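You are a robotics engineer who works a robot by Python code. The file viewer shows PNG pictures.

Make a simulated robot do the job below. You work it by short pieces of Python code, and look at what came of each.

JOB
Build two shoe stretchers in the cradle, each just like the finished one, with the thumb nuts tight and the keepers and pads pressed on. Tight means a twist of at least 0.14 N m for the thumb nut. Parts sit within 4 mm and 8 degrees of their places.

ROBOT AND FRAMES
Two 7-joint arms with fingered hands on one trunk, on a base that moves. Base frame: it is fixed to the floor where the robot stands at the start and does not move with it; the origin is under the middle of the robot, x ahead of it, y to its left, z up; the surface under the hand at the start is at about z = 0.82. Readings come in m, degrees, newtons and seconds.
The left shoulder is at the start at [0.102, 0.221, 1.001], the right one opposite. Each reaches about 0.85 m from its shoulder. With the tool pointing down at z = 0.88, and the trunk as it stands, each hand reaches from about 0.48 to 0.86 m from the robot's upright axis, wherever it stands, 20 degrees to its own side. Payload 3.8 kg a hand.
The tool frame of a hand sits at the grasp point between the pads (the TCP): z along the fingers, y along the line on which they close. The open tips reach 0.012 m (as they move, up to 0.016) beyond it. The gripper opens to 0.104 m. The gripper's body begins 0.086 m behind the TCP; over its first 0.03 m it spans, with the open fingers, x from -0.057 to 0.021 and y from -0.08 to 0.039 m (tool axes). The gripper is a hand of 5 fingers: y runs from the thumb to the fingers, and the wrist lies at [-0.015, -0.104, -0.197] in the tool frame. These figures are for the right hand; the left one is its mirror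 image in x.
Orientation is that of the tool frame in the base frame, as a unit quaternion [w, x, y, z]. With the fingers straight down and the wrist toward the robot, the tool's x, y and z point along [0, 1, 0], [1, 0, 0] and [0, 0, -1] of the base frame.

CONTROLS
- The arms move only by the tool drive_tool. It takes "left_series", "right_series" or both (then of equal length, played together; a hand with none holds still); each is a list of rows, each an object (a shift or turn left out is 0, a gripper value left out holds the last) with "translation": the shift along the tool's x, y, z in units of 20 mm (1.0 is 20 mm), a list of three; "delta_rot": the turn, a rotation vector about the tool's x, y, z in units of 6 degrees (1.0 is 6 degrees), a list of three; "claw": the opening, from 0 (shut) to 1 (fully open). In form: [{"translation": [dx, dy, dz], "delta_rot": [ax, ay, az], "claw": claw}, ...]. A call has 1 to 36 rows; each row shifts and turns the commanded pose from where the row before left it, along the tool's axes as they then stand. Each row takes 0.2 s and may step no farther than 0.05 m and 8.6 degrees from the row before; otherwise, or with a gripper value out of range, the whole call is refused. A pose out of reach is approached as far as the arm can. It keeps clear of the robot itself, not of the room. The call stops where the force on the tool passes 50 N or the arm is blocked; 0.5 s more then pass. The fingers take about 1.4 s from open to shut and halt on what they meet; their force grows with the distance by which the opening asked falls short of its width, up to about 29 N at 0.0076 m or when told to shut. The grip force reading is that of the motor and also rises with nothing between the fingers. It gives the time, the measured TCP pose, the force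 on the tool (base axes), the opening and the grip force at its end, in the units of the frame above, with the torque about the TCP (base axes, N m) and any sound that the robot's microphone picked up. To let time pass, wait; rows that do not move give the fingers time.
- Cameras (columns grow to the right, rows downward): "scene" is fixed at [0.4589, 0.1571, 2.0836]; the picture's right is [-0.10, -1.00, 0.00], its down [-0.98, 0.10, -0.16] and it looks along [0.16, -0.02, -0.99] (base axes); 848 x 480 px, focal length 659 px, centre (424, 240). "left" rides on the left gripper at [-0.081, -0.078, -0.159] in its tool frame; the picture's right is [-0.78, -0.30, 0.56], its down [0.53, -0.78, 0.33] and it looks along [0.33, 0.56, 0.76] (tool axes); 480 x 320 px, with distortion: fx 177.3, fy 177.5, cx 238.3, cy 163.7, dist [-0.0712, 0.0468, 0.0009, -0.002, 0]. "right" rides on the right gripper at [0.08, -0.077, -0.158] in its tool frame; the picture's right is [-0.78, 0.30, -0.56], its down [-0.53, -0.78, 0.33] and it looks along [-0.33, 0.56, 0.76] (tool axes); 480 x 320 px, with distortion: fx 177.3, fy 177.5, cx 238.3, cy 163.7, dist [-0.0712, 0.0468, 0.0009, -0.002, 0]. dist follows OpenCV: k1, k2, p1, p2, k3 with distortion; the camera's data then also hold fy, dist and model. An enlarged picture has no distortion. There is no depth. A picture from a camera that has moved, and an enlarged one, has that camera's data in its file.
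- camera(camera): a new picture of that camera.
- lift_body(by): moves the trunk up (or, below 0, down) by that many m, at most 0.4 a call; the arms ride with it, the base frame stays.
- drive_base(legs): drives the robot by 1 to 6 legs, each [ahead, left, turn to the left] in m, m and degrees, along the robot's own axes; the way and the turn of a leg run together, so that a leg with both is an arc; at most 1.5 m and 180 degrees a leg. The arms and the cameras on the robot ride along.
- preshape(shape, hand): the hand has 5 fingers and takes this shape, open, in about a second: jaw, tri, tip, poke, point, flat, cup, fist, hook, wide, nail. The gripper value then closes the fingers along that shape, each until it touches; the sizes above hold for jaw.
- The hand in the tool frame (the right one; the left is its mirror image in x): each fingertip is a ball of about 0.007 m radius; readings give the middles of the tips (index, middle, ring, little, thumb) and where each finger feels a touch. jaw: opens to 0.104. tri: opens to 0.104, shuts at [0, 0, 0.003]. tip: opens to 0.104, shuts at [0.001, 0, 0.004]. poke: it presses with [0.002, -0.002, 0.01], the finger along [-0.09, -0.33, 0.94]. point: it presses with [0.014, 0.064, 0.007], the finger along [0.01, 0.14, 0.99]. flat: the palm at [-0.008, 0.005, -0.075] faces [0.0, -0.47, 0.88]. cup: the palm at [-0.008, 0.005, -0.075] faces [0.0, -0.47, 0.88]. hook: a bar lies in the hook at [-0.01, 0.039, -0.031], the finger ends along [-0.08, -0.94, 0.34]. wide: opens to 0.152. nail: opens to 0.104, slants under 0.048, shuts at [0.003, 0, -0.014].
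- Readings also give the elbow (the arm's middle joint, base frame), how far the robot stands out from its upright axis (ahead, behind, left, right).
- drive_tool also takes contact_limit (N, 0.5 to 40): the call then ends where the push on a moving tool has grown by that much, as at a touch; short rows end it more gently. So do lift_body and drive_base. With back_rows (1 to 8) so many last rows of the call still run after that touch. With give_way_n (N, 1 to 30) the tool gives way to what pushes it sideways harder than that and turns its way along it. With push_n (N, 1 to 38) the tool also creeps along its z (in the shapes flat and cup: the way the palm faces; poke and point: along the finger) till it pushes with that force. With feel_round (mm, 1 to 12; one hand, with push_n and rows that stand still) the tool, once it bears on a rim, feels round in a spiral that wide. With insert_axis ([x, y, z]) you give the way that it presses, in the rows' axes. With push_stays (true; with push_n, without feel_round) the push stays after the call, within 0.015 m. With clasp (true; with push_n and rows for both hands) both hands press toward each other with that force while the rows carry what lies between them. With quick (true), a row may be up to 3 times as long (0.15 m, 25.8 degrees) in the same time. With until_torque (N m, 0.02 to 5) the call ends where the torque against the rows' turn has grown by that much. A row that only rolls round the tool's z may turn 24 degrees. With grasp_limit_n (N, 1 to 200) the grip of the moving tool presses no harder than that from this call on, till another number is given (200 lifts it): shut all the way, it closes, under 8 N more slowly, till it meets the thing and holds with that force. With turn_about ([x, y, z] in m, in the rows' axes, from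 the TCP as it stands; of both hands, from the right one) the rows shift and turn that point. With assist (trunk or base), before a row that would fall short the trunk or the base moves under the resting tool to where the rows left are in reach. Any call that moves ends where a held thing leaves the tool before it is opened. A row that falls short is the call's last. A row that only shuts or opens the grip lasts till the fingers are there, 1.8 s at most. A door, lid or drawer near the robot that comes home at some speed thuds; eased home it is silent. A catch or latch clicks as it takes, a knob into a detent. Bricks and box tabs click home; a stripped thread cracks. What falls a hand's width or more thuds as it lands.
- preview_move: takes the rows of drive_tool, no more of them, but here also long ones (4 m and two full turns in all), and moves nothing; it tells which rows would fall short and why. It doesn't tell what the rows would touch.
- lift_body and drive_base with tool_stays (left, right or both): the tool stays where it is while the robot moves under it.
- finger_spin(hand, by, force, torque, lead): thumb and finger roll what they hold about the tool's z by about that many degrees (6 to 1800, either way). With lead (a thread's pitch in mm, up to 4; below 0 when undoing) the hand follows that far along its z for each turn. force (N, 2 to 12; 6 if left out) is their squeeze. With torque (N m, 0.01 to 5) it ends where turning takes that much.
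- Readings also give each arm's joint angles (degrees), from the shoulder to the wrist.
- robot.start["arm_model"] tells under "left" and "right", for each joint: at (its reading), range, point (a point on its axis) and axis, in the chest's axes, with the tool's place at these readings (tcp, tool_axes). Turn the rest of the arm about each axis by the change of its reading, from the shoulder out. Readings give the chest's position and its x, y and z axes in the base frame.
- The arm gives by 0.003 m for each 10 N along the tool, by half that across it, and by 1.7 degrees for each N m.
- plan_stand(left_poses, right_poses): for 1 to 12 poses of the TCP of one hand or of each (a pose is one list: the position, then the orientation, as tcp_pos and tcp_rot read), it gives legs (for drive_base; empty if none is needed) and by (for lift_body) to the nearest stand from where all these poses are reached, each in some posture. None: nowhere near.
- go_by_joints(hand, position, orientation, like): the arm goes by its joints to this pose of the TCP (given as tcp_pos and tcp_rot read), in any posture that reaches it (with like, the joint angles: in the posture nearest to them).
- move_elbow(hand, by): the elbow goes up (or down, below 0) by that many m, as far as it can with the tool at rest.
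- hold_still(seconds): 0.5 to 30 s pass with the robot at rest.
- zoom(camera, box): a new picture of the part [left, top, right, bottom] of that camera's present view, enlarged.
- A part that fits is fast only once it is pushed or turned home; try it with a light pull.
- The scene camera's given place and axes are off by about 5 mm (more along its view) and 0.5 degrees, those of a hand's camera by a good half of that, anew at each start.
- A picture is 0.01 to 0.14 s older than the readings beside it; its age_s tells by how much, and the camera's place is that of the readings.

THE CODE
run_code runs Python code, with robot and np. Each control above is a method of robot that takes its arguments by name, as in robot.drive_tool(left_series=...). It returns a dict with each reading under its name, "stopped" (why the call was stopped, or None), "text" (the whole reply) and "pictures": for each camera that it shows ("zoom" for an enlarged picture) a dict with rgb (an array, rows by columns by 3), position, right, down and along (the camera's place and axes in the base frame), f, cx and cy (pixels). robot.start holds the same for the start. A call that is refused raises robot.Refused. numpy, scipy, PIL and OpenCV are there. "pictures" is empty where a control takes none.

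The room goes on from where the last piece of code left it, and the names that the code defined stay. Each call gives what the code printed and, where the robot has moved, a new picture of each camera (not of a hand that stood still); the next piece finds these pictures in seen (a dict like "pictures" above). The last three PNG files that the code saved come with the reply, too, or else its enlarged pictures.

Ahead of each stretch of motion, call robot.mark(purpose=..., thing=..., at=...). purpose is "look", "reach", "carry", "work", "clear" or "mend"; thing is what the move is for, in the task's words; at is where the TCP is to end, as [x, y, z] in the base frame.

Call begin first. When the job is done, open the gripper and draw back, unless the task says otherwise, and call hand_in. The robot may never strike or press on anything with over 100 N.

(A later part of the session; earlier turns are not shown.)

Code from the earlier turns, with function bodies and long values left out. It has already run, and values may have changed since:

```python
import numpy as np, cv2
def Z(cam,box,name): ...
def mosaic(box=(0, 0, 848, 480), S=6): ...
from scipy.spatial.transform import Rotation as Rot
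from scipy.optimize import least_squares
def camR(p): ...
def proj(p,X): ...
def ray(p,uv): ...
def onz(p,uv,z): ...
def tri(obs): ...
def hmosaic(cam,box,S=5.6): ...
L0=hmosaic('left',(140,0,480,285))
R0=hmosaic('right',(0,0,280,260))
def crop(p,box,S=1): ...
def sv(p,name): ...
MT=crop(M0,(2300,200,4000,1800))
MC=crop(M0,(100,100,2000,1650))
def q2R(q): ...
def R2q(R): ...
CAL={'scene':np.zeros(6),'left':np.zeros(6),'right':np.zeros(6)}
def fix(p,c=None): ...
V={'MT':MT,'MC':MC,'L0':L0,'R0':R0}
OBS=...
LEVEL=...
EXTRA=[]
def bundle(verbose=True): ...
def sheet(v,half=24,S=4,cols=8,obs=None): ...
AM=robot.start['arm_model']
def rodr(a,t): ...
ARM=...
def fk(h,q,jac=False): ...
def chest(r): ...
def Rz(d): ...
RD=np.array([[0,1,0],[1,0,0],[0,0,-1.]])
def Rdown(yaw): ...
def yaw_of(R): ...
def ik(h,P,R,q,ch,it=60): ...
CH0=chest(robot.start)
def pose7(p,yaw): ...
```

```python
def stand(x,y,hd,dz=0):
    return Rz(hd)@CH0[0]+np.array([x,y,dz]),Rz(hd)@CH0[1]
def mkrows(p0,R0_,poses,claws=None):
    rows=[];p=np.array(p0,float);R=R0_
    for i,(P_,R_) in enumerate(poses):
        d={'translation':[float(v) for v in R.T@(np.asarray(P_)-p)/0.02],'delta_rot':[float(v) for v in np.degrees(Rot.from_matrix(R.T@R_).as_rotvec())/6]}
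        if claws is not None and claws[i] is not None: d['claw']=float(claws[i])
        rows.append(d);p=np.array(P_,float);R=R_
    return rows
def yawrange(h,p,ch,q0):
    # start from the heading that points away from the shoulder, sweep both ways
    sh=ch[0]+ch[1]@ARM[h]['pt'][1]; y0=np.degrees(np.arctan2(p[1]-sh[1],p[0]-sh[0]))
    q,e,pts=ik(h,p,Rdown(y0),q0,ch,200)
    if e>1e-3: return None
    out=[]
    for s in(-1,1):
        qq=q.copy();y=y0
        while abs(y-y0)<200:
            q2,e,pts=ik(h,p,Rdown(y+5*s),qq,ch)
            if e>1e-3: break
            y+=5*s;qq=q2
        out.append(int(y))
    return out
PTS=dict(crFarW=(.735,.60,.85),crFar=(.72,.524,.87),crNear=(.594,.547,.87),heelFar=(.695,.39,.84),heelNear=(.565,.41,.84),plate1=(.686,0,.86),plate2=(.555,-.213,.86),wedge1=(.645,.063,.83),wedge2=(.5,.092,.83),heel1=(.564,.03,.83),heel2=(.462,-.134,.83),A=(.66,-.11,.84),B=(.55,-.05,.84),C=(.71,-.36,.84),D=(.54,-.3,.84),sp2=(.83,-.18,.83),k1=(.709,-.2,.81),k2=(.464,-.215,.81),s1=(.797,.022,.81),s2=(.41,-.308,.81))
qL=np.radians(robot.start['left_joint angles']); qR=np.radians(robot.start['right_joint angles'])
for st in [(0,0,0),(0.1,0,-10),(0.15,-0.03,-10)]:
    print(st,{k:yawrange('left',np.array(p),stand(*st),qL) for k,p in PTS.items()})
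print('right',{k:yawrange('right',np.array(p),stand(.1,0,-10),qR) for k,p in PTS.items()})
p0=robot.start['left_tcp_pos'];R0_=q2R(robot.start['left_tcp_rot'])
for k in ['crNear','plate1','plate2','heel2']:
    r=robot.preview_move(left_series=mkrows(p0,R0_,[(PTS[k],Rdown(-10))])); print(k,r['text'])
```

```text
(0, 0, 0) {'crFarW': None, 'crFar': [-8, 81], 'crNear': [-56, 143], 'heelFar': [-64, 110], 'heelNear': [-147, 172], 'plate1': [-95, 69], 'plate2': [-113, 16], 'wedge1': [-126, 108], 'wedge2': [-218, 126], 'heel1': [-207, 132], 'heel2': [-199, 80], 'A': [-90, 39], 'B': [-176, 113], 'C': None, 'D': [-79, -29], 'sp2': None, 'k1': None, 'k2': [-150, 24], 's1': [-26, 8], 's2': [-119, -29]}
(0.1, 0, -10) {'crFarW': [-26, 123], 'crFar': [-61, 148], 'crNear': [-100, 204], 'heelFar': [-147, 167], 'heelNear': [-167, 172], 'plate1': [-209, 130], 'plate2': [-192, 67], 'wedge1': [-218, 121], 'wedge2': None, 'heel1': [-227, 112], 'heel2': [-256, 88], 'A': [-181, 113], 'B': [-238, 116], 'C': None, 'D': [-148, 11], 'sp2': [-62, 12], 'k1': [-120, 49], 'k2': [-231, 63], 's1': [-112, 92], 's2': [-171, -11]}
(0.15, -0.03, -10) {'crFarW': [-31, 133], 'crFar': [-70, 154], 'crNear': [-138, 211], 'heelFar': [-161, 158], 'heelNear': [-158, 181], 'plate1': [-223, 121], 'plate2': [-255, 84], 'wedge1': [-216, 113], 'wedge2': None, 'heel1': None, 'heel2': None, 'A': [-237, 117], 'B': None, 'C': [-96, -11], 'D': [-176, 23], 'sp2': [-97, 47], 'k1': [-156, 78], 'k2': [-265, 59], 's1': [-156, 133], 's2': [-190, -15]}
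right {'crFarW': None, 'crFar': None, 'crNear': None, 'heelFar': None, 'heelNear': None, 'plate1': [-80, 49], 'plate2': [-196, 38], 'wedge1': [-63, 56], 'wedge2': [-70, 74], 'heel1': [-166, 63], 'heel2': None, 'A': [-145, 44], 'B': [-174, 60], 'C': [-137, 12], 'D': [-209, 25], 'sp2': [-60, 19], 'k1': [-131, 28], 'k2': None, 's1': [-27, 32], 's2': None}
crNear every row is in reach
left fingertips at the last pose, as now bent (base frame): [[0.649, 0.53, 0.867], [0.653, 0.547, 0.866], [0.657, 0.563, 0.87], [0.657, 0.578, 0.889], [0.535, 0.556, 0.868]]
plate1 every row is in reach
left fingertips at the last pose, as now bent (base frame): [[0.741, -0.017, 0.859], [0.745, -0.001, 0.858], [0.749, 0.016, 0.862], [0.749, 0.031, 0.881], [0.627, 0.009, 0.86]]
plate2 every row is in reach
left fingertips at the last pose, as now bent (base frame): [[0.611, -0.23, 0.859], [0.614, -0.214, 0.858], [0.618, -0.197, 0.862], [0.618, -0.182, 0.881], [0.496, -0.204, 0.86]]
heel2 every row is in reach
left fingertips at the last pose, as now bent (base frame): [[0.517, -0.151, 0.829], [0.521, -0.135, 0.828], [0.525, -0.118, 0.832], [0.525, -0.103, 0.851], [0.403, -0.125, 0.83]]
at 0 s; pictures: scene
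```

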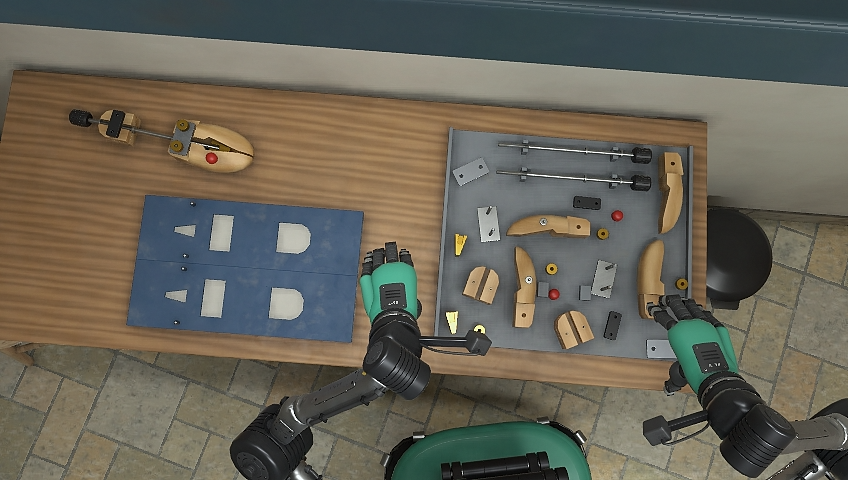

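```python
def sub3(a1,a2,a3,R):
    # R (n,3,3) = Rot(a1,t1)Rot(a2,t2)Rot(a3,t3); both branches -> (2,n,3)
    def ang(a,u,v):
        up=u-(u@a)[...,None]*a; vp=v-(v@a)[...,None]*a
        return np.arctan2(np.cross(up,vp)@a,(up*vp).sum(-1))
    q=R@a3; c=a1@a2
    al=(c*(a2@a3)-q@a1)/(c*c-1); be=(c*(q@a1)-a2@a3)/(c*c-1); cr=np.cross(a1,a2)
    g=np.sqrt(np.maximum(0,(1-al*al-be*be-2*al*be*c))/(cr@cr)); out=[]
    for s in(1,-1):
        z=al[:,None]*a1+be[:,None]*a2+(s*g)[:,None]*cr
        t2=ang(a2,np.broadcast_to(a3,z.shape),z); t1=ang(a1,z,q)
        R12=(Rot.from_rotvec(t1[:,None]*a1)*Rot.from_rotvec(t2[:,None]*a2)).as_matrix()
        R3=R12.transpose(0,2,1)@R; u=np.cross(a3,[.3,.5,.8]); t3=ang(a3,np.broadcast_to(u,z.shape),R3@u)
        out.append(np.stack([t1,t2,t3],-1))
    return np.array(out)
for h,A in ARM.items():
    A['S']=A['pt'][1];A['W']=A['pt'][5];A['wt']=A['R'].T@(A['W']-A['tcp'])
    g=np.radians(np.linspace(2,144,285)); W=np.array([rodr(A['ax'][3],t-A['q0'][3])@(A['W']-A['pt'][3])+A['pt'][3] for t in g]); d=np.linalg.norm(W-A['S'],axis=1); k=d.argmax(); A['tab']=(d[k:][::-1],g[k:][::-1]); print(h,d.max(),np.degrees(g[k]),d.min(),A['wt'])
def allik(h,P,R,ch,n=72):
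    A=ARM[h];cp,cR=ch;P=cR.T@(np.asarray(P)-cp);R=cR.T@R;W=P+R@A['wt'];v=W-A['S'];d=np.linalg.norm(v)
    if d>A['tab'][0][-1] or d<A['tab'][0][0]: return np.zeros((0,7)),np.zeros((0,3)),np.zeros(0)
    q4=np.interp(d,*A['tab']);R4=rodr(A['ax'][3],q4-A['q0'][3]);w=R4@(A['W']-A['pt'][3])+A['pt'][3]-A['S']
    Ra=Rot.align_vectors([v/d],[w/np.linalg.norm(w)])[0]
    Rs=(Rot.from_rotvec(np.linspace(0,2*np.pi,n,endpoint=False)[:,None]*v/d)*Ra).as_matrix()
    E=(Rs@(A['pt'][3]-A['S'])+A['S'])@cR.T+cp
    s=sub3(*A['ax'][:3],Rs); Rw=(Rs@R4).transpose(0,2,1)@R@A['R'].T; w3=sub3(*A['ax'][4:],Rw)
    Q=np.concatenate([np.c_[s[i],np.full(n,q4-A['q0'][3]),w3[j]] for i in(0,1) for j in(0,1)])+A['q0']; E=np.tile(E,(4,1))
    Q=(Q+np.pi)%(2*np.pi)-np.pi
    m=np.degrees(np.minimum(Q-A['lim'][:,0],A['lim'][:,1]-Q).min(1)); ok=m>0
    return Q[ok],E[ok],m[ok]
def yr(h,p,ch,sgn=-1,ez=0.9):
    s=''
    for y in range(-180,180,10):
        Q,E,m=allik(h,p,Rdown(y),ch); k=(E[:,2]>ez)&(np.sign(Q[:,5])==sgn)
        s+='.' if not k.any() else str(min(9,int(m[k].max()/4)))
    return s
for st in [(0.1,0,-10),(0.14,-0.03,-10),(0.12,-0.03,-20)]:
    print(st,stand(*st)[0]+stand(*st)[1]@ARM['left']['S']); print(' '*10+'-180     -90      0        90')
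    for k,p in PTS.items(): print('%9s'%k,yr('left',p,stand(*st)),yr('left',p,stand(*st),1))
```

```text
left 0.6228117342846559 11.0 0.25012408887043874 [ 0.015  -0.1044 -0.1973]
right 0.6226888283348639 11.0 0.250223350963477 [-0.0151 -0.1044 -0.1973]
(0.1, 0, -10) [0.2393 0.2002 1.0002]
          -180     -90      0        90
   crFarW ................999999999999996..... ................999999899998996.....
    crFar ............579999999999988766664... ............689989876899988766775...
   crNear 3210..001245689987877777887666555654 42100.012357899977776677887666566775
  heelFar 110011235678999999887778876544322332 210012346799999754487778876544333443
 heelNear 334334455678877654322111223454442112 455445567888876544322111223454444334
   plate1 12345689999998877778766554332210.000 123567999963026777787665543322100000
   plate2 2346788999999998765432210..........0 2346788874259998765432210..........0
   wedge1 344567899987654433344555544321001223 345678999965224433344555544433222223
   wedge2 56665443210............0110012344455 56665443210............0123334444455
    heel1 556788876543211000112344432110123444 567899876542211000112344444444434445
    heel2 678998765432222233455443210012334455 899998763132222233455443322222334556
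        A 023568999999999999987755432110...... 024679999752379999987755432110......
        B 556789876543322222344555432211233344 678999876412322222344555544444333445
        C .................................... ....................................
        D ...02345566665443210................ ...02345432665443210................
      sp2 ............45665431................ ............42045431................
       k1 ......25788999988765431............. ......25785315988765431.............
       k2 4567889987766666544321100......00123 4567888642766666544321100......00123
       s1 .......689999999999998765542........ .......799974116999998765542........
       s2 .0123445555443210................... .0123443255443210...................
(0.14, -0.03, -10) [0.2793 0.1702 1.0002]
          -180     -90      0        90
   crFarW ...............49999999999999986.... ...............49999999999999996....
    crFar ............57999999999999876667541. ............68999898779999876677752.
   crNear 421100001234678777788776676666666665 532100011346788776788776676666666786
  heelFar 221112344678999998776666677654433333 322223456789999754476666677654434454
 heelNear 344444445677666654321111112234443212 455544566777666554321111112234444434
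   plate1 234567899987665544456655444321001222 345678999853135544456655444332222222
   plate2 457899999877666677654332110..0001123 567899975337666677654332110000001123
   wedge1 445667898765432111112234443210012333 445678998765312111112234443433333333
   wedge2 444332110..................022334444 444332110.................0122334444
    heel1 5667765432100........012321001334455 6677765432100........012344444444455
    heel2 788765432100000011234432101234445556 998765432100000011234444333334455678
        A 345678999998766666777665543321.01122 456799998631466666777665543332211123
        B 56788765432100...0012344221112344445 78888765431100...0012344444444444556
        C .........02233211................... .........02113211...................
        D .12355677777765543210............... .12355665347765543210...............
      sp2 .........57899998876531............. .........57630488876531.............
       k1 ....5689999999999977644220.......... ....5689974238999977644220..........
       k2 6788987654433344554322110.0001112345 678898752443334455432211000001112345
       s1 ....3568999999999999877655433210.... ....3579999640279999877655433210....
       s2 123445566655432100.................0 123445433655432100.................0
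(0.12, -0.03, -20) [0.2919 0.1429 1.0002]
          -180     -90      0        90
   crFarW ................5999999999999994.... ................5999999999999994....
    crFar ............36899989999999999997641. ............47999789999998878999751.
   crNear 4210....0123566556678998888989999865 5320....0135666556678998875557899986
  heelFar 321112234568988887776666677655544553 432222346789988777656666677655556765
 heelNear 544433445554455565432211112234444445 665544455554455565432211112234444556
   plate1 334567899976554333344544333210.01222 344567899874224333344544333222121222
   plate2 567899987665544556655544432101122234 679999964235544556655544433222223345
   wedge1 44566788765432110000112333310.012223 445678987654311100001123333222222223
   wedge2 33322110....................01223333 33322110....................01223333
    heel1 566665432110...........0110001233344 567665432110...........0123333333344
    heel2 7765432110.......0112321002234555566 8765432110.......0112344444555566778
        A 445678999876655445566655443210012223 456799998530455445566655444332222233
        B 567765432210.......00123210012344455 678765432210.......00123434344444456
        C ........5677776654320............... ........5641376654320...............
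        D 45789999999888887654322100.......023 45789996425888887654322100.......023
      sp2 ........7999999999998765............ ........7985205899998765............
       k1 ..357899999999999988766543210....... ..468999963148999988766543210.......
       k2 799987654322222234555432100233444566 999987642322222234555433333333445678
       s1 ..12457899999999999987654433221110.. ..12467999965326999987654433221110..
       s2 5667898776655654332100.........01234 5667875346655654332100.........01234
at 0 s; pictures: none, as the robot has not moved
```

```python
for st in [(0.0,0,0,0),(0.05,0,0,0),(0.08,0,-5,0.12),(0.12,-0.03,-20,0.12),(0.12,-0.03,-20,0.2)]:
    print(st,stand(*st)[0]+stand(*st)[1]@ARM['left']['S']); print(' '*10+'-180     -90      0        90')
    for k,p in PTS.items(): print('%9s'%k,yr('left',p,stand(*st)))
```

```text
(0.0, 0, 0, 0) [0.1024 0.2213 1.0002]
          -180     -90      0        90
   crFarW ....................................
    crFar .................4899999983.........
   crNear .............79999999999987655553...
  heelFar ............699999999998776544......
 heelNear 100.01234678999999988788765433211122
   plate1 .........78999999999876430..........
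   plate2 .......13455555443210...............
   wedge1 ......578999999999999876554320......
   wedge2 345567899976554333334555554321001233
    heel1 12345789999999887788877655443210..00
    heel2 234567899999888887654321100........0
        A .........35677777654320.............
        B .12457899999999999987654432100......
        C ....................................
        D ..........00100.....................
      sp2 ....................................
       k1 ....................................
       k2 ...023456666665543210...............
       s1 ................554.................
       s2 ......0112222110....................
(0.05, 0, 0, 0) [0.1524 0.2213 1.0002]
          -180     -90      0        90
   crFarW ..................489999985.........
    crFar ...............79999999998666.......
   crNear ..........24689999999999987655444420
  heelFar .........367999999999998765443221...
 heelNear 222223345679999987655555666543322112
   plate1 ......5799999999999988654320........
   plate2 .....1345566665543210...............
   wedge1 .0124578999999999899887665443210....
   wedge2 455678987654321100111234543221123444
    heel1 334567899998765555566766554432001222
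    heel2 345678999877666666544321100.....0112
        A .......46788999887655321............
        B 235578999999877667777654433210000112
        C ....................................
        D ........01122110....................
      sp2 ....................................
       k1 ...........02222210.................
       k2 ..1234566677665443210...............
       s1 ............78999987654.............
       s2 .....0112222110.....................
(0.08, 0, -5, 0.12) [0.2013 0.2115 1.1202]
          -180     -90      0        90
   crFarW .................899999999997.......
    crFar .............6999999999999876665....
   crNear 4310..013467899999999999999987765565
  heelFar ......246789999999999999876554433442
 heelNear 445555667899998765543333445665321123
   plate1 ..246799999999999999877665443210....
   plate2 ..024567788888766543210.............
   wedge1 4556789999999877666777666543210.0234
   wedge2 78898765543210......0112200002345566
    heel1 678899999765543333344565321100124555
    heel2 6789999876655444565443220..011122345
        A ....46799999999999876543220.........
        B 678999999876554445567664321100134455
        C ....................................
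        D ......123444433210..................
      sp2 ....................................
       k1 .........345666554320...............
       k2 1234567888888776543210.............0
       s1 ..........899999999999865...........
       s2 ...01223343332110...................
(0.12, -0.03, -20, 0.12) [0.2919 0.1429 1.1202]
          -180     -90      0        90
   crFarW ................499999999999998.....
    crFar ............58999999999999999999864.
   crNear 654221122346777788999988888998899987
  heelFar 544234456788999999877666778987655676
 heelNear 777666667765778765433221222345444556
   plate1 56678999998665443334455544210.012344
   plate2 789999997765544556776543210012344556
   wedge1 5678999987654321111112334310..123445
   wedge2 443332210..................012233444
    heel1 7887665432100.........011..013445566
    heel2 88765432100.....01122100013456677789
        A 66789999998765555566665543210.123445
        B 8887765432100......0122100.124555677
        C ........466777665431................
        D 45678999999988987654322100.......023
      sp2 ........5999999999999764............
       k1 ..36899999999999999877654432........
       k2 999998765433333345543210.01333455678
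       s1 ...357899999999999999877655443222...
       s2 4567889887766754322100.........01123
(0.12, -0.03, -20, 0.2) [0.2919 0.1429 1.2002]
          -180     -90      0        90
   crFarW .................69999999999994.....
    crFar .............699999999999999999996..
   crNear 754320..3456788999999999998889999998
  heelFar 554244567899999999998888899986556776
 heelNear 777667788777889987654433344555455667
   plate1 66889999999876555555666553210..12455
   plate2 899999999876666667766532100.12344567
   wedge1 7789999998765443333334454310..023466
   wedge2 655544332110............011233455556
    heel1 899987765432210000001123200013456667
    heel2 998876543221111122343210013456677889
        A 77899999999887766777766532100.023456
        B 8999876554321111111233210.0124566778
        C .........45666654320................
        D 34678999999999987654322100.........1
      sp2 .........59999999999875.............
       k1 ....79999999999999998765432.........
       k2 999999877655555566543210..1233445678
       s1 .....69999999999999999887665544.....
       s2 4567789999888765432100..........0123
at 0 s; pictures: none, as the robot has not moved
```

```python
def tool(r,h='left'): return np.array(r[h+'_tcp_pos'],float),q2R(r[h+'_tcp_rot'])
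def drawball(im,p,X,rad,col):
    d=X-p['position'];D=np.linalg.norm(d);d/=D;a=np.cross(d,[.1,.2,1]);a/=np.linalg.norm(a);b=np.cross(d,a)
    t=np.linspace(0,2*np.pi,40); uv=proj(p,X+rad*(np.cos(t)[:,None]*a+np.sin(t)[:,None]*b))
    cv2.polylines(im,[np.round((uv-.5)*16).astype(np.int32)],True,col,1,cv2.LINE_AA,4)
ims=[]
for h,P0,boxes in(('left',L0,[(340,780,600,1040),(540,1320,800,1580)]),('right',R0,[(1290,790,1550,1050),(1080,1280,1340,1540)])):
    p,R=tool(robot.start,h)
    for b in boxes:
        c=crop(P0,b,3); im=c['rgb'].copy()
        for t in robot.start[h+'_fingertips']:
            drawball(im,c,p+R@t,.007,(255,0,0)); drawball(im,fix(c),p+R@t,.007,(0,255,0))
        ims.append(im)
sv(np.vstack([np.hstack(ims[:2]),np.hstack(ims[2:])]),'z1.png')
```

```text
at 0 s; pictures: z1.png
```

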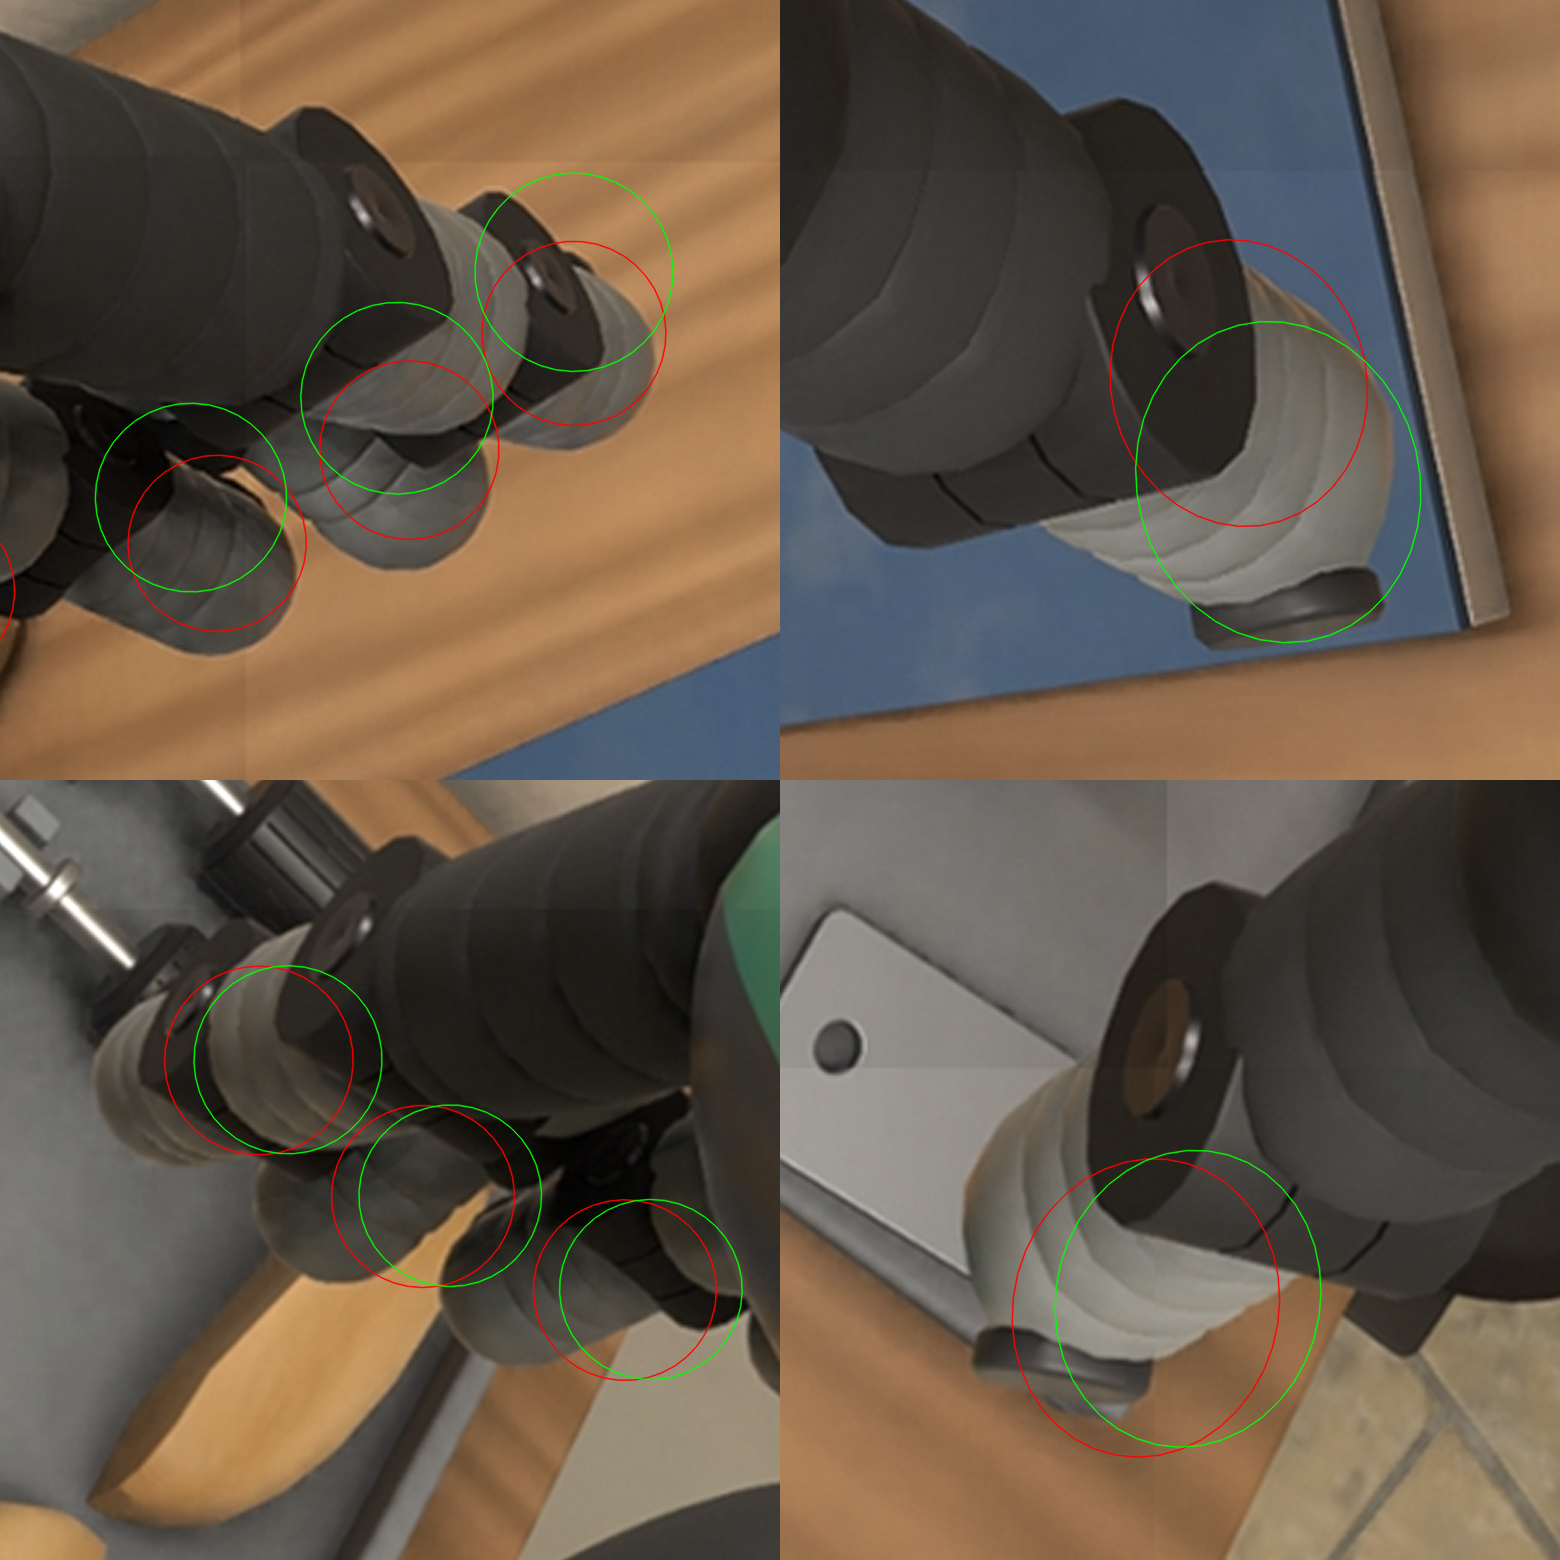

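```python
TIPS=[]
tj=np.array([[0.0061,0.0586,0.003],[-0.0113,0.0589,0.004],[-0.0282,0.0595,0],[-0.0002,-0.0594,0.002]])
p,R=tool(robot.start,'left'); 
for t,uv in zip(tj*[-1,1,1],[(529,900.7),(473.3,940.7),(410,970),(701.7,1479)]): TIPS.append(('L0',p+R@t,uv))
p,R=tool(robot.start,'right'); 
for t,uv in zip(tj,[(1350.7,889.3),(1403.3,929.3),(1464.7,957.3),(1185,1430)]): TIPS.append(('R0',p+R@t,uv))
del OBS['w2d']['R0']; del OBS['h1c1']
VD={}
def bundle(verbose=False):
    names=list(OBS); X0=[tri([(fix(V[v]),uv) for v,uv in OBS[n].items()])[0] for n in names]
    cams=['scene','left','right']; hv=[v for v in V if V[v]['cam']!='scene' and any(v in o for o in OBS.values())]
    byv={v:[(i,OBS[n][v]) for i,n in enumerate(names) if v in OBS[n]] for v in V}
    byv={v:(np.array([i for i,_ in l]),np.array([u for _,u in l],float)) for v,l in byv.items() if l}
    def res(x):
        C={c:x[6*i:6*i+6] for i,c in enumerate(cams)}; D=x[18:18+6*len(hv)].reshape(-1,6); X=x[18+6*len(hv):].reshape(-1,3); r=[]
        F={v:fix(V[v],C[V[v]['cam']]+(D[hv.index(v)] if v in hv else 0)) for v in byv}
        for v,(ii,uv) in byv.items(): r.append(((proj(F[v],X[ii])-uv)/1.0).ravel())
        for v,Xw,uv in TIPS: r.append((proj(fix(V[v],C[V[v]['cam']]),Xw)-uv)/5)
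        r+= [C['scene']/np.array([.004,.004,.015,.006,.006,.006]),C['left']/np.array([.003,.003,.008,.004,.004,.004]),C['right']/np.array([.003,.003,.008,.004,.004,.004])]
        r.append((D/np.array([.0004]*3+[.001]*3)).ravel())
        P=dict(zip(names,X))
        for g in LEVEL:
            z=np.array([P[n][2] for n in g]); r.append((z-z.mean())/0.0002)
        for f in EXTRA: r.append(np.atleast_1d(f(P)))
        return np.concatenate(r)
    x0=np.concatenate([CAL[c] for c in cams]+[np.zeros(6*len(hv)),np.ravel(X0)])
    s=least_squares(res,x0,loss='soft_l1',f_scale=1.5,x_scale=0.001,max_nfev=25)
    for i,c in enumerate(cams): CAL[c]=s.x[6*i:6*i+6]
    D=s.x[18:18+6*len(hv)].reshape(-1,6)
    P=dict(zip(names,s.x[18+6*len(hv):].reshape(-1,3)))
    sd=np.sqrt(np.diag(np.linalg.inv(s.jac.T@s.jac)))
    for i,c in enumerate(cams): print(c,CAL[c][:3]*1000,np.degrees(CAL[c][3:]),'sd',sd[6*i:6*i+3]*1000)
    for v,d in zip(hv,D): print(v,d[:3]*1000,np.degrees(d[3:])); VD[v]=d
    print('point sd',sd[-3:]*1000)
    print('tips',[np.round(proj(fix(V[v]),Xw)-uv,1).tolist() for v,Xw,uv in TIPS])
    for n in names:
        e={v:np.round(proj(fix(V[v],CAL[V[v]['cam']]+(D[hv.index(v)] if v in hv else 0)),P[n])-uv,1).tolist() for v,uv in OBS[n].items()}
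        if verbose or max(abs(np.array(list(e.values()))).ravel())>2.5: print(n,P[n],e if max(abs(np.array(list(e.values()))).ravel())>2.5 else '')
    return P
P=bundle(True)
```

```text
scene [ 1.0296 -2.4655 -2.5816] [-0.1788  0.6796  0.474 ] sd [3.0727 3.1898 4.8445]
left [ 0.2875 -2.2566  4.8948] [-0.0006 -0.0845 -0.1607] sd [0.6408 0.6929 1.3908]
right [ 3.7387 -0.4889 -8.6696] [-0.0476  0.4482  0.06  ] sd [0.7794 0.8052 1.214 ]
L0 [-0.0103  0.0603 -0.0391] [-0.0074 -0.008  -0.0111]
R0 [ 0.0129 -0.0194  0.0456] [-0.0023  0.0122  0.0022]
point sd [1.1024 0.9567 3.3456]
tips [[1.9, -2.1], [1.9, -0.2], [-0.3, 1.3], [-2.1, -1.8], [0.0, -2.1], [1.3, -1.2], [3.1, 0.9], [-2.0, 1.9]]
s1a [0.7817 0.0342 0.8276] 
s1b [ 0.796  -0.0055  0.8276] 
p1far [ 0.7018 -0.0078  0.8844] 
p1near [ 0.6597 -0.0074  0.8844] 
p1c1 [0.7142 0.0106 0.8273] 
p1c2 [ 0.7139 -0.0266  0.8273] 
p1c3 [0.6473 0.011  0.8273] 
p1c4 [ 0.647  -0.0258  0.8274] 
h1a [0.568  0.0389 0.8661] 
h1b [0.5525 0.0083 0.8661] 
h1c2 [0.5248 0.0099 0.8572] 
Ahole [ 0.6511 -0.1716  0.8622] 
Astud [ 0.6675 -0.1069  0.8694] 
Bhole [ 0.4972 -0.0466  0.8622] 
Bstud [ 0.5614 -0.0649  0.8687] 
n1 [0.4782 0.0362 0.8396] 
n2 [ 0.5794 -0.115   0.8396] 
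n3 [ 0.6366 -0.223   0.8396] 
n4 [ 0.5245 -0.3589  0.8396] 
k1a [ 0.7052 -0.1873  0.833 ] 
k1b [ 0.698  -0.2208  0.833 ] 
k2a [ 0.4764 -0.2238  0.833 ] 
k2b [ 0.4448 -0.2104  0.833 ] 
s2a [ 0.4096 -0.2879  0.8276] 
p2far [ 0.5701 -0.223   0.8844] 
p2near [ 0.531  -0.2075  0.8844] 
p2c3 [ 0.5257 -0.1863  0.8273] 
p2c4 [ 0.5128 -0.22    0.8273] 
h2a [ 0.4552 -0.1208  0.8661] 
h2b [ 0.4641 -0.1541  0.8661] 
cFR [0.7293 0.2318 0.8349] 
cNR [0.4825 0.277  0.8349] 
cNL [0.5592 0.6932 0.835 ] 
pkN1 [0.6305 0.5427 0.835 ] 
pkN2 [0.6232 0.5039 0.8349] 
pkN3 [0.562  0.5554 0.8349] 
pkN4 [0.5545 0.5166 0.835 ] 
w1a [0.6637 0.0606 0.8551] 
w1b [0.6572 0.0396 0.8551] 
w2a [0.5173 0.096  0.8551] 
w2b [0.5171 0.0741 0.8551] 
w2c [0.4787 0.0889 0.8551] 
w2d [0.4788 0.0822 0.8551]
at 0 s; pictures: none, as the robot has not moved
```

```python
sv(np.hstack([crop(MT,(500,780,740,1310),2)['rgb'],crop(L0,(1340,700,1870,1230),2)['rgb']]),'z1.png')
sv(np.hstack([crop(R0,(600,640,1200,1020),2)['rgb']]),'z2.png')
sv(np.hstack([crop(R0,(1100,900,1480,1290),2)['rgb'],crop(MT,(1250,740,1510,1260),1.5)['rgb'],crop(MT,(1370,220,1630,740),1.5)['rgb']]),'z3.png')
```

```text
at 0 s; pictures: z1.png, z2.png, z3.png
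```

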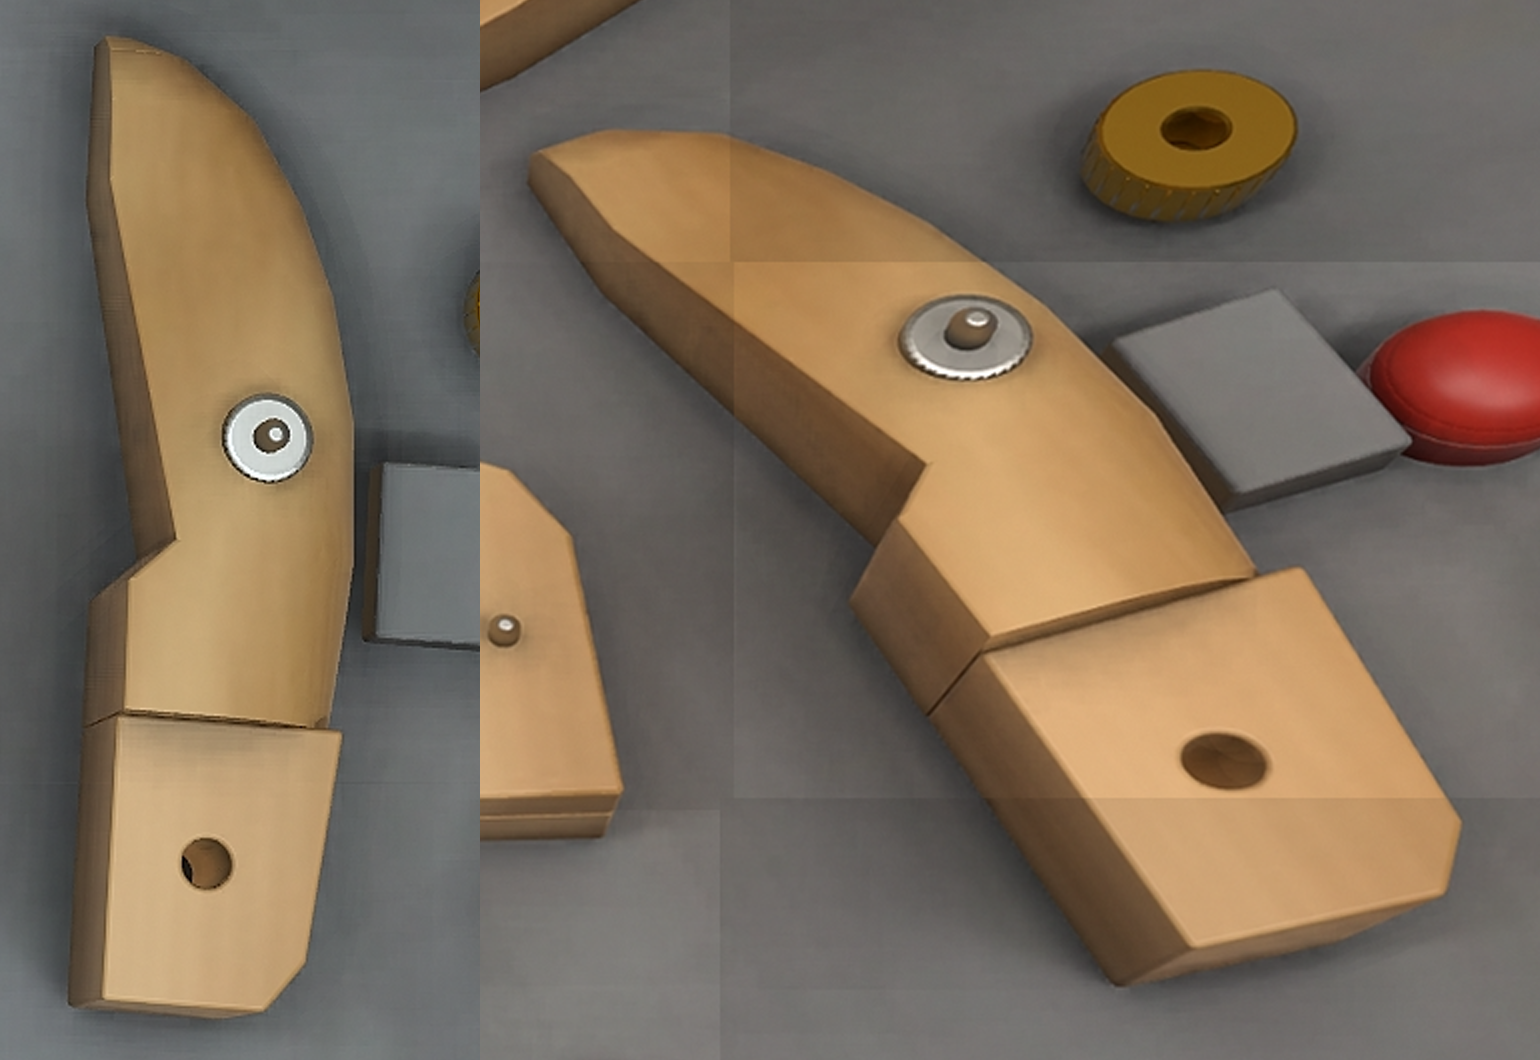

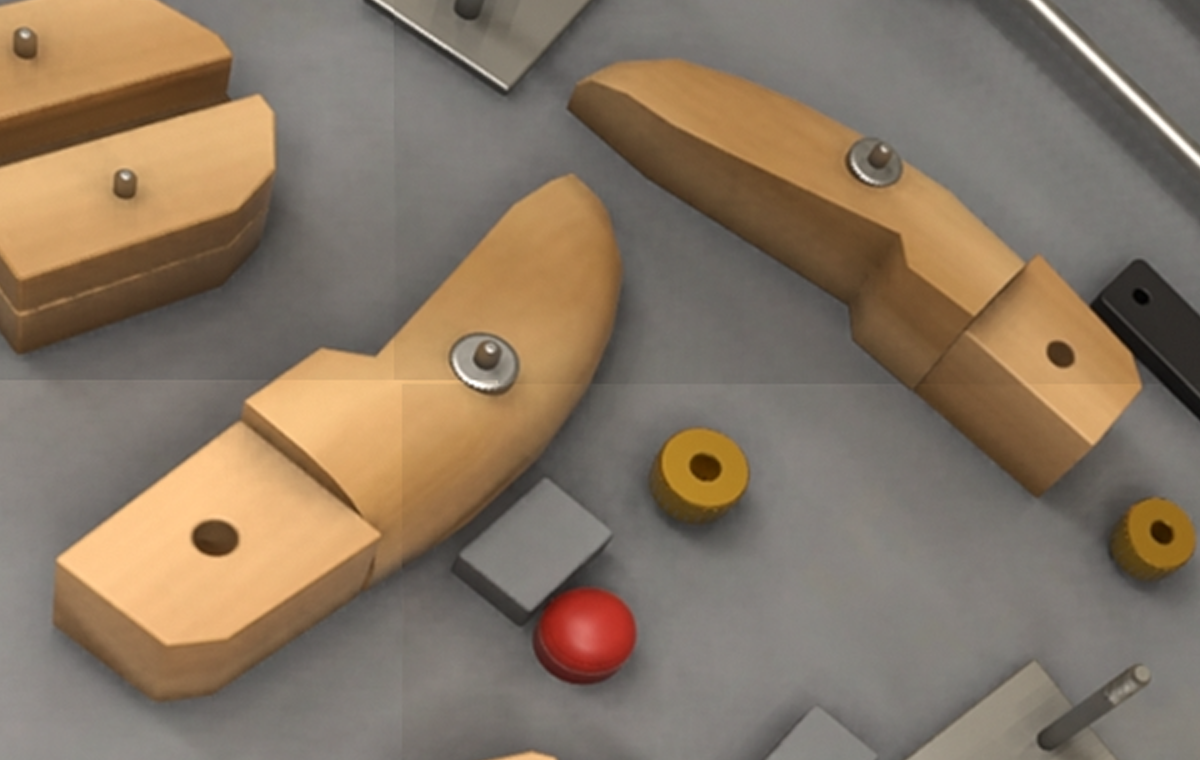

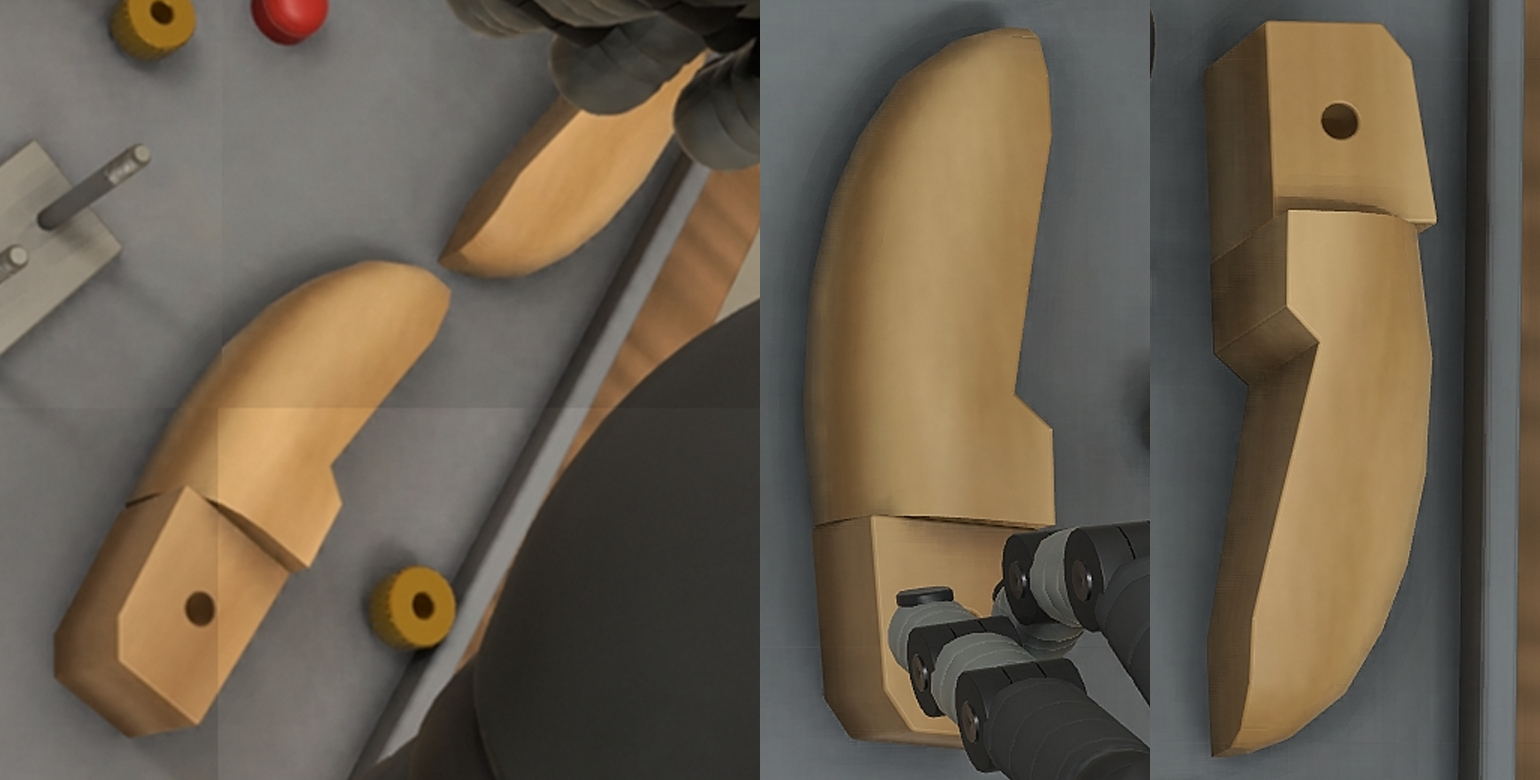

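```python
def F(v): return fix(V[v],CAL[V[v]['cam']]+VD.get(v,0))
def T(**o):
    X,e=tri([(F(v),uv) for v,uv in o.items()]); return X,max(e)*1000
Bp=dict(rit=dict(MT=(551.5,1279),L0=(1696,1173),R0=(628.5,920.5)),rib=dict(MT=(534.5,1281.5),L0=(1659,1193),R0=(627,951)),
c1=dict(MT=(632.5,1285),L0=(1823,1146.5),R0=(682.5,962)),c2=dict(MT=(652.5,1261.5),L0=(1830.5,1111),R0=(714.5,959)),
oft=dict(MT=(670.5,1145.5),L0=(1750.5,983.5),R0=(790,908)),ift=dict(MT=(559,1138),L0=(1592,1027),R0=(722,850.5)),
neck=dict(MT=(563,1135),L0=(1594.5,1018.5),R0=(723,840.5)),sht=dict(MT=(565,1069),L0=(1549.5,960),R0=(761,814)),
notch=dict(MT=(587.5,1049.5),L0=(1565,931),R0=(788.5,818.5)),bend=dict(MT=(555.5,870),L0=(1405,814),R0=(858.5,741.5)),
shb=dict(MT=(544.5,1081),L0=(1525,999)),bendb=dict(MT=(543.5,883.5),L0=(1401.5,847)),tipb=dict(MT=(547.5,804),L0=(1364,790)))
Bx={k:T(**o) for k,o in Bp.items()}
d=Bx['sht'][0]-Bx['rit'][0]; aB=np.degrees(np.arctan2(d[1],d[0])); print('B heading',aB)
for k,(X,e) in Bx.items(): print(k,np.round((Rz(-aB)@(X-P['Bhole']))*1000+[0,21,0],1),round(X[2],4),round(e,2))
print('stud',Rz(-aB)@(P['Bstud']-P['Bhole'])*1000)
ZC=0.835
pk=dict(Fp=[(940,705),(1063,715),(1037,929),(912,920)],Fw=[(706,781),(835,767),(825,842),(702,809)],Fh=[(1334,754),(1470,764),(1505,786),(1524,827),(1518,887),(1489,926),(1449,942),(1314,932)],
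Np=[(890,1094),(1014,1104),(987,1326),(861,1316)],Nw=[(651,1173),(783,1159),(772,1236),(647,1202)],Nh=[(1290,1144),(1428,1155),(1463,1177),(1483,1219),(1476,1283),(1447,1323),(1406,1339),(1269,1328)],
post=[(821,646),(779,957),(768,1035),(726,1356)],corner=[(533,589),(1840,688),(1769,1475),(419,1372)])
PK={k:onz(F('MC'),np.array(v,float),ZC) for k,v in pk.items()}
d=PK['corner'][0]-PK['corner'][1]+PK['corner'][3]-PK['corner'][2]; PSI=np.degrees(np.arctan2(d[1],d[0])); print('toe heading',PSI)
for k,X in PK.items():
    o=PK['Np' if k[0]=='N' else 'Fp'].mean(0); print(k,np.round(((X-o)@Rz(PSI))[:,:2]*1000,1).tolist())
print(PK['Fp'].mean(0),PK['Np'].mean(0))
def ortho(p,c,hd,z,w,h,res=0.0002,grid=True):
    # picture: right = heading hd, up = left of it
    a=(np.arange(int(w/res))+.5)*res-w/2; b=h/2-(np.arange(int(h/res))+.5)*res
    A,B=np.meshgrid(a,b); X=np.stack([A,B,0*A],-1)@Rz(hd).T+[c[0],c[1],z]
    uv=(proj(p,X)-.5).astype(np.float32); im=cv2.remap(p['rgb'],uv[...,0],uv[...,1],cv2.INTER_CUBIC)
    if grid:
        for i in range(-50,51):
            for j in range(-50,51):
                u,v=(i*.01+w/2)/res-.5,(h/2-j*.01)/res-.5
                if 0<=u<im.shape[1] and 0<=v<im.shape[0]: cv2.drawMarker(im,(int(round(u)),int(round(v))),(255,0,255) if (i==0 or j==0) else (0,255,255),cv2.MARKER_CROSS,5,1)
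    return im
n1=onz(F('MC'),(755,168),0.8805);n2=onz(F('MC'),(717,294),0.8805);print(np.linalg.norm(n1-n2))
c=(n1+n2)/2; d=n1-n2; hM=np.degrees(np.arctan2(d[1],d[0]))-90; print(c,hM)
sv(np.vstack([ortho(F('MC'),c+Rz(hM)@[-.04,0,0],hM,z,.38,.12) for z in(0.82,0.851,0.862)]),'z1.png')
```

```text
B heading -10.212464042239386
rit [-21.6  35.6  -1.4] 0.8608 0.13
rib [-21.5  35.6 -37.7] 0.8245 0.21
c1 [-22.   11.1   0.2] 0.8624 0.26
c2 [-14.    4.9  -0.8] 0.8614 0.38
oft [21.7  0.9 -1.3] 0.8609 0.2
ift [22.  35.2 -1.2] 0.861 0.51
neck [22.3 35.7  7.5] 0.8696 0.35
sht [42.5 35.6  4.7] 0.8669 0.33
notch [49.5 28.2  2.9] 0.8651 0.38
bend [107.2  39.3 -11.3] 0.8509 0.61
shb [ 41.9  36.3 -33.5] 0.8287 0.03
bendb [105.7  39.5 -36.2] 0.826 0.26
tipb [131.5  39.3 -35.9] 0.8263 0.05
stud [66.4738 -6.6421  6.5427]
toe heading 79.5314612569525
Fp [[19.9, -35.0], [-19.8, -34.8], [-20.0, 34.9], [19.9, 35.0]]
Fw [[91.2, -4.6], [50.8, -12.3], [50.8, 12.1], [91.3, 4.5]]
Fh [[-107.9, -28.8], [-151.7, -28.9], [-163.6, -22.7], [-171.0, -9.8], [-171.1, 9.7], [-163.2, 22.9], [-151.1, 29.0], [-107.9, 29.1]]
Np [[19.7, -35.1], [-19.7, -34.9], [-19.8, 35.1], [19.8, 34.9]]
Nw [[91.4, -4.6], [50.6, -12.1], [50.8, 12.2], [91.4, 4.6]]
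Nh [[-107.9, -28.9], [-151.7, -28.8], [-163.5, -22.7], [-171.1, -10.0], [-171.0, 10.2], [-163.3, 23.3], [-151.0, 29.2], [-107.9, 29.0]]
post [[60.4, -51.3], [60.5, 50.0], [60.6, 75.1], [60.3, 176.4]]
corner [[155.2, -62.9], [-267.8, -62.9], [-268.2, 188.5], [154.9, 188.5]]
[0.7163 0.5066 0.835 ] [0.5926 0.5296 0.835 ]
0.042480340956323887
[0.9031 0.5617 0.8805] -109.09427261358114
at 0 s; pictures: z1.png
```

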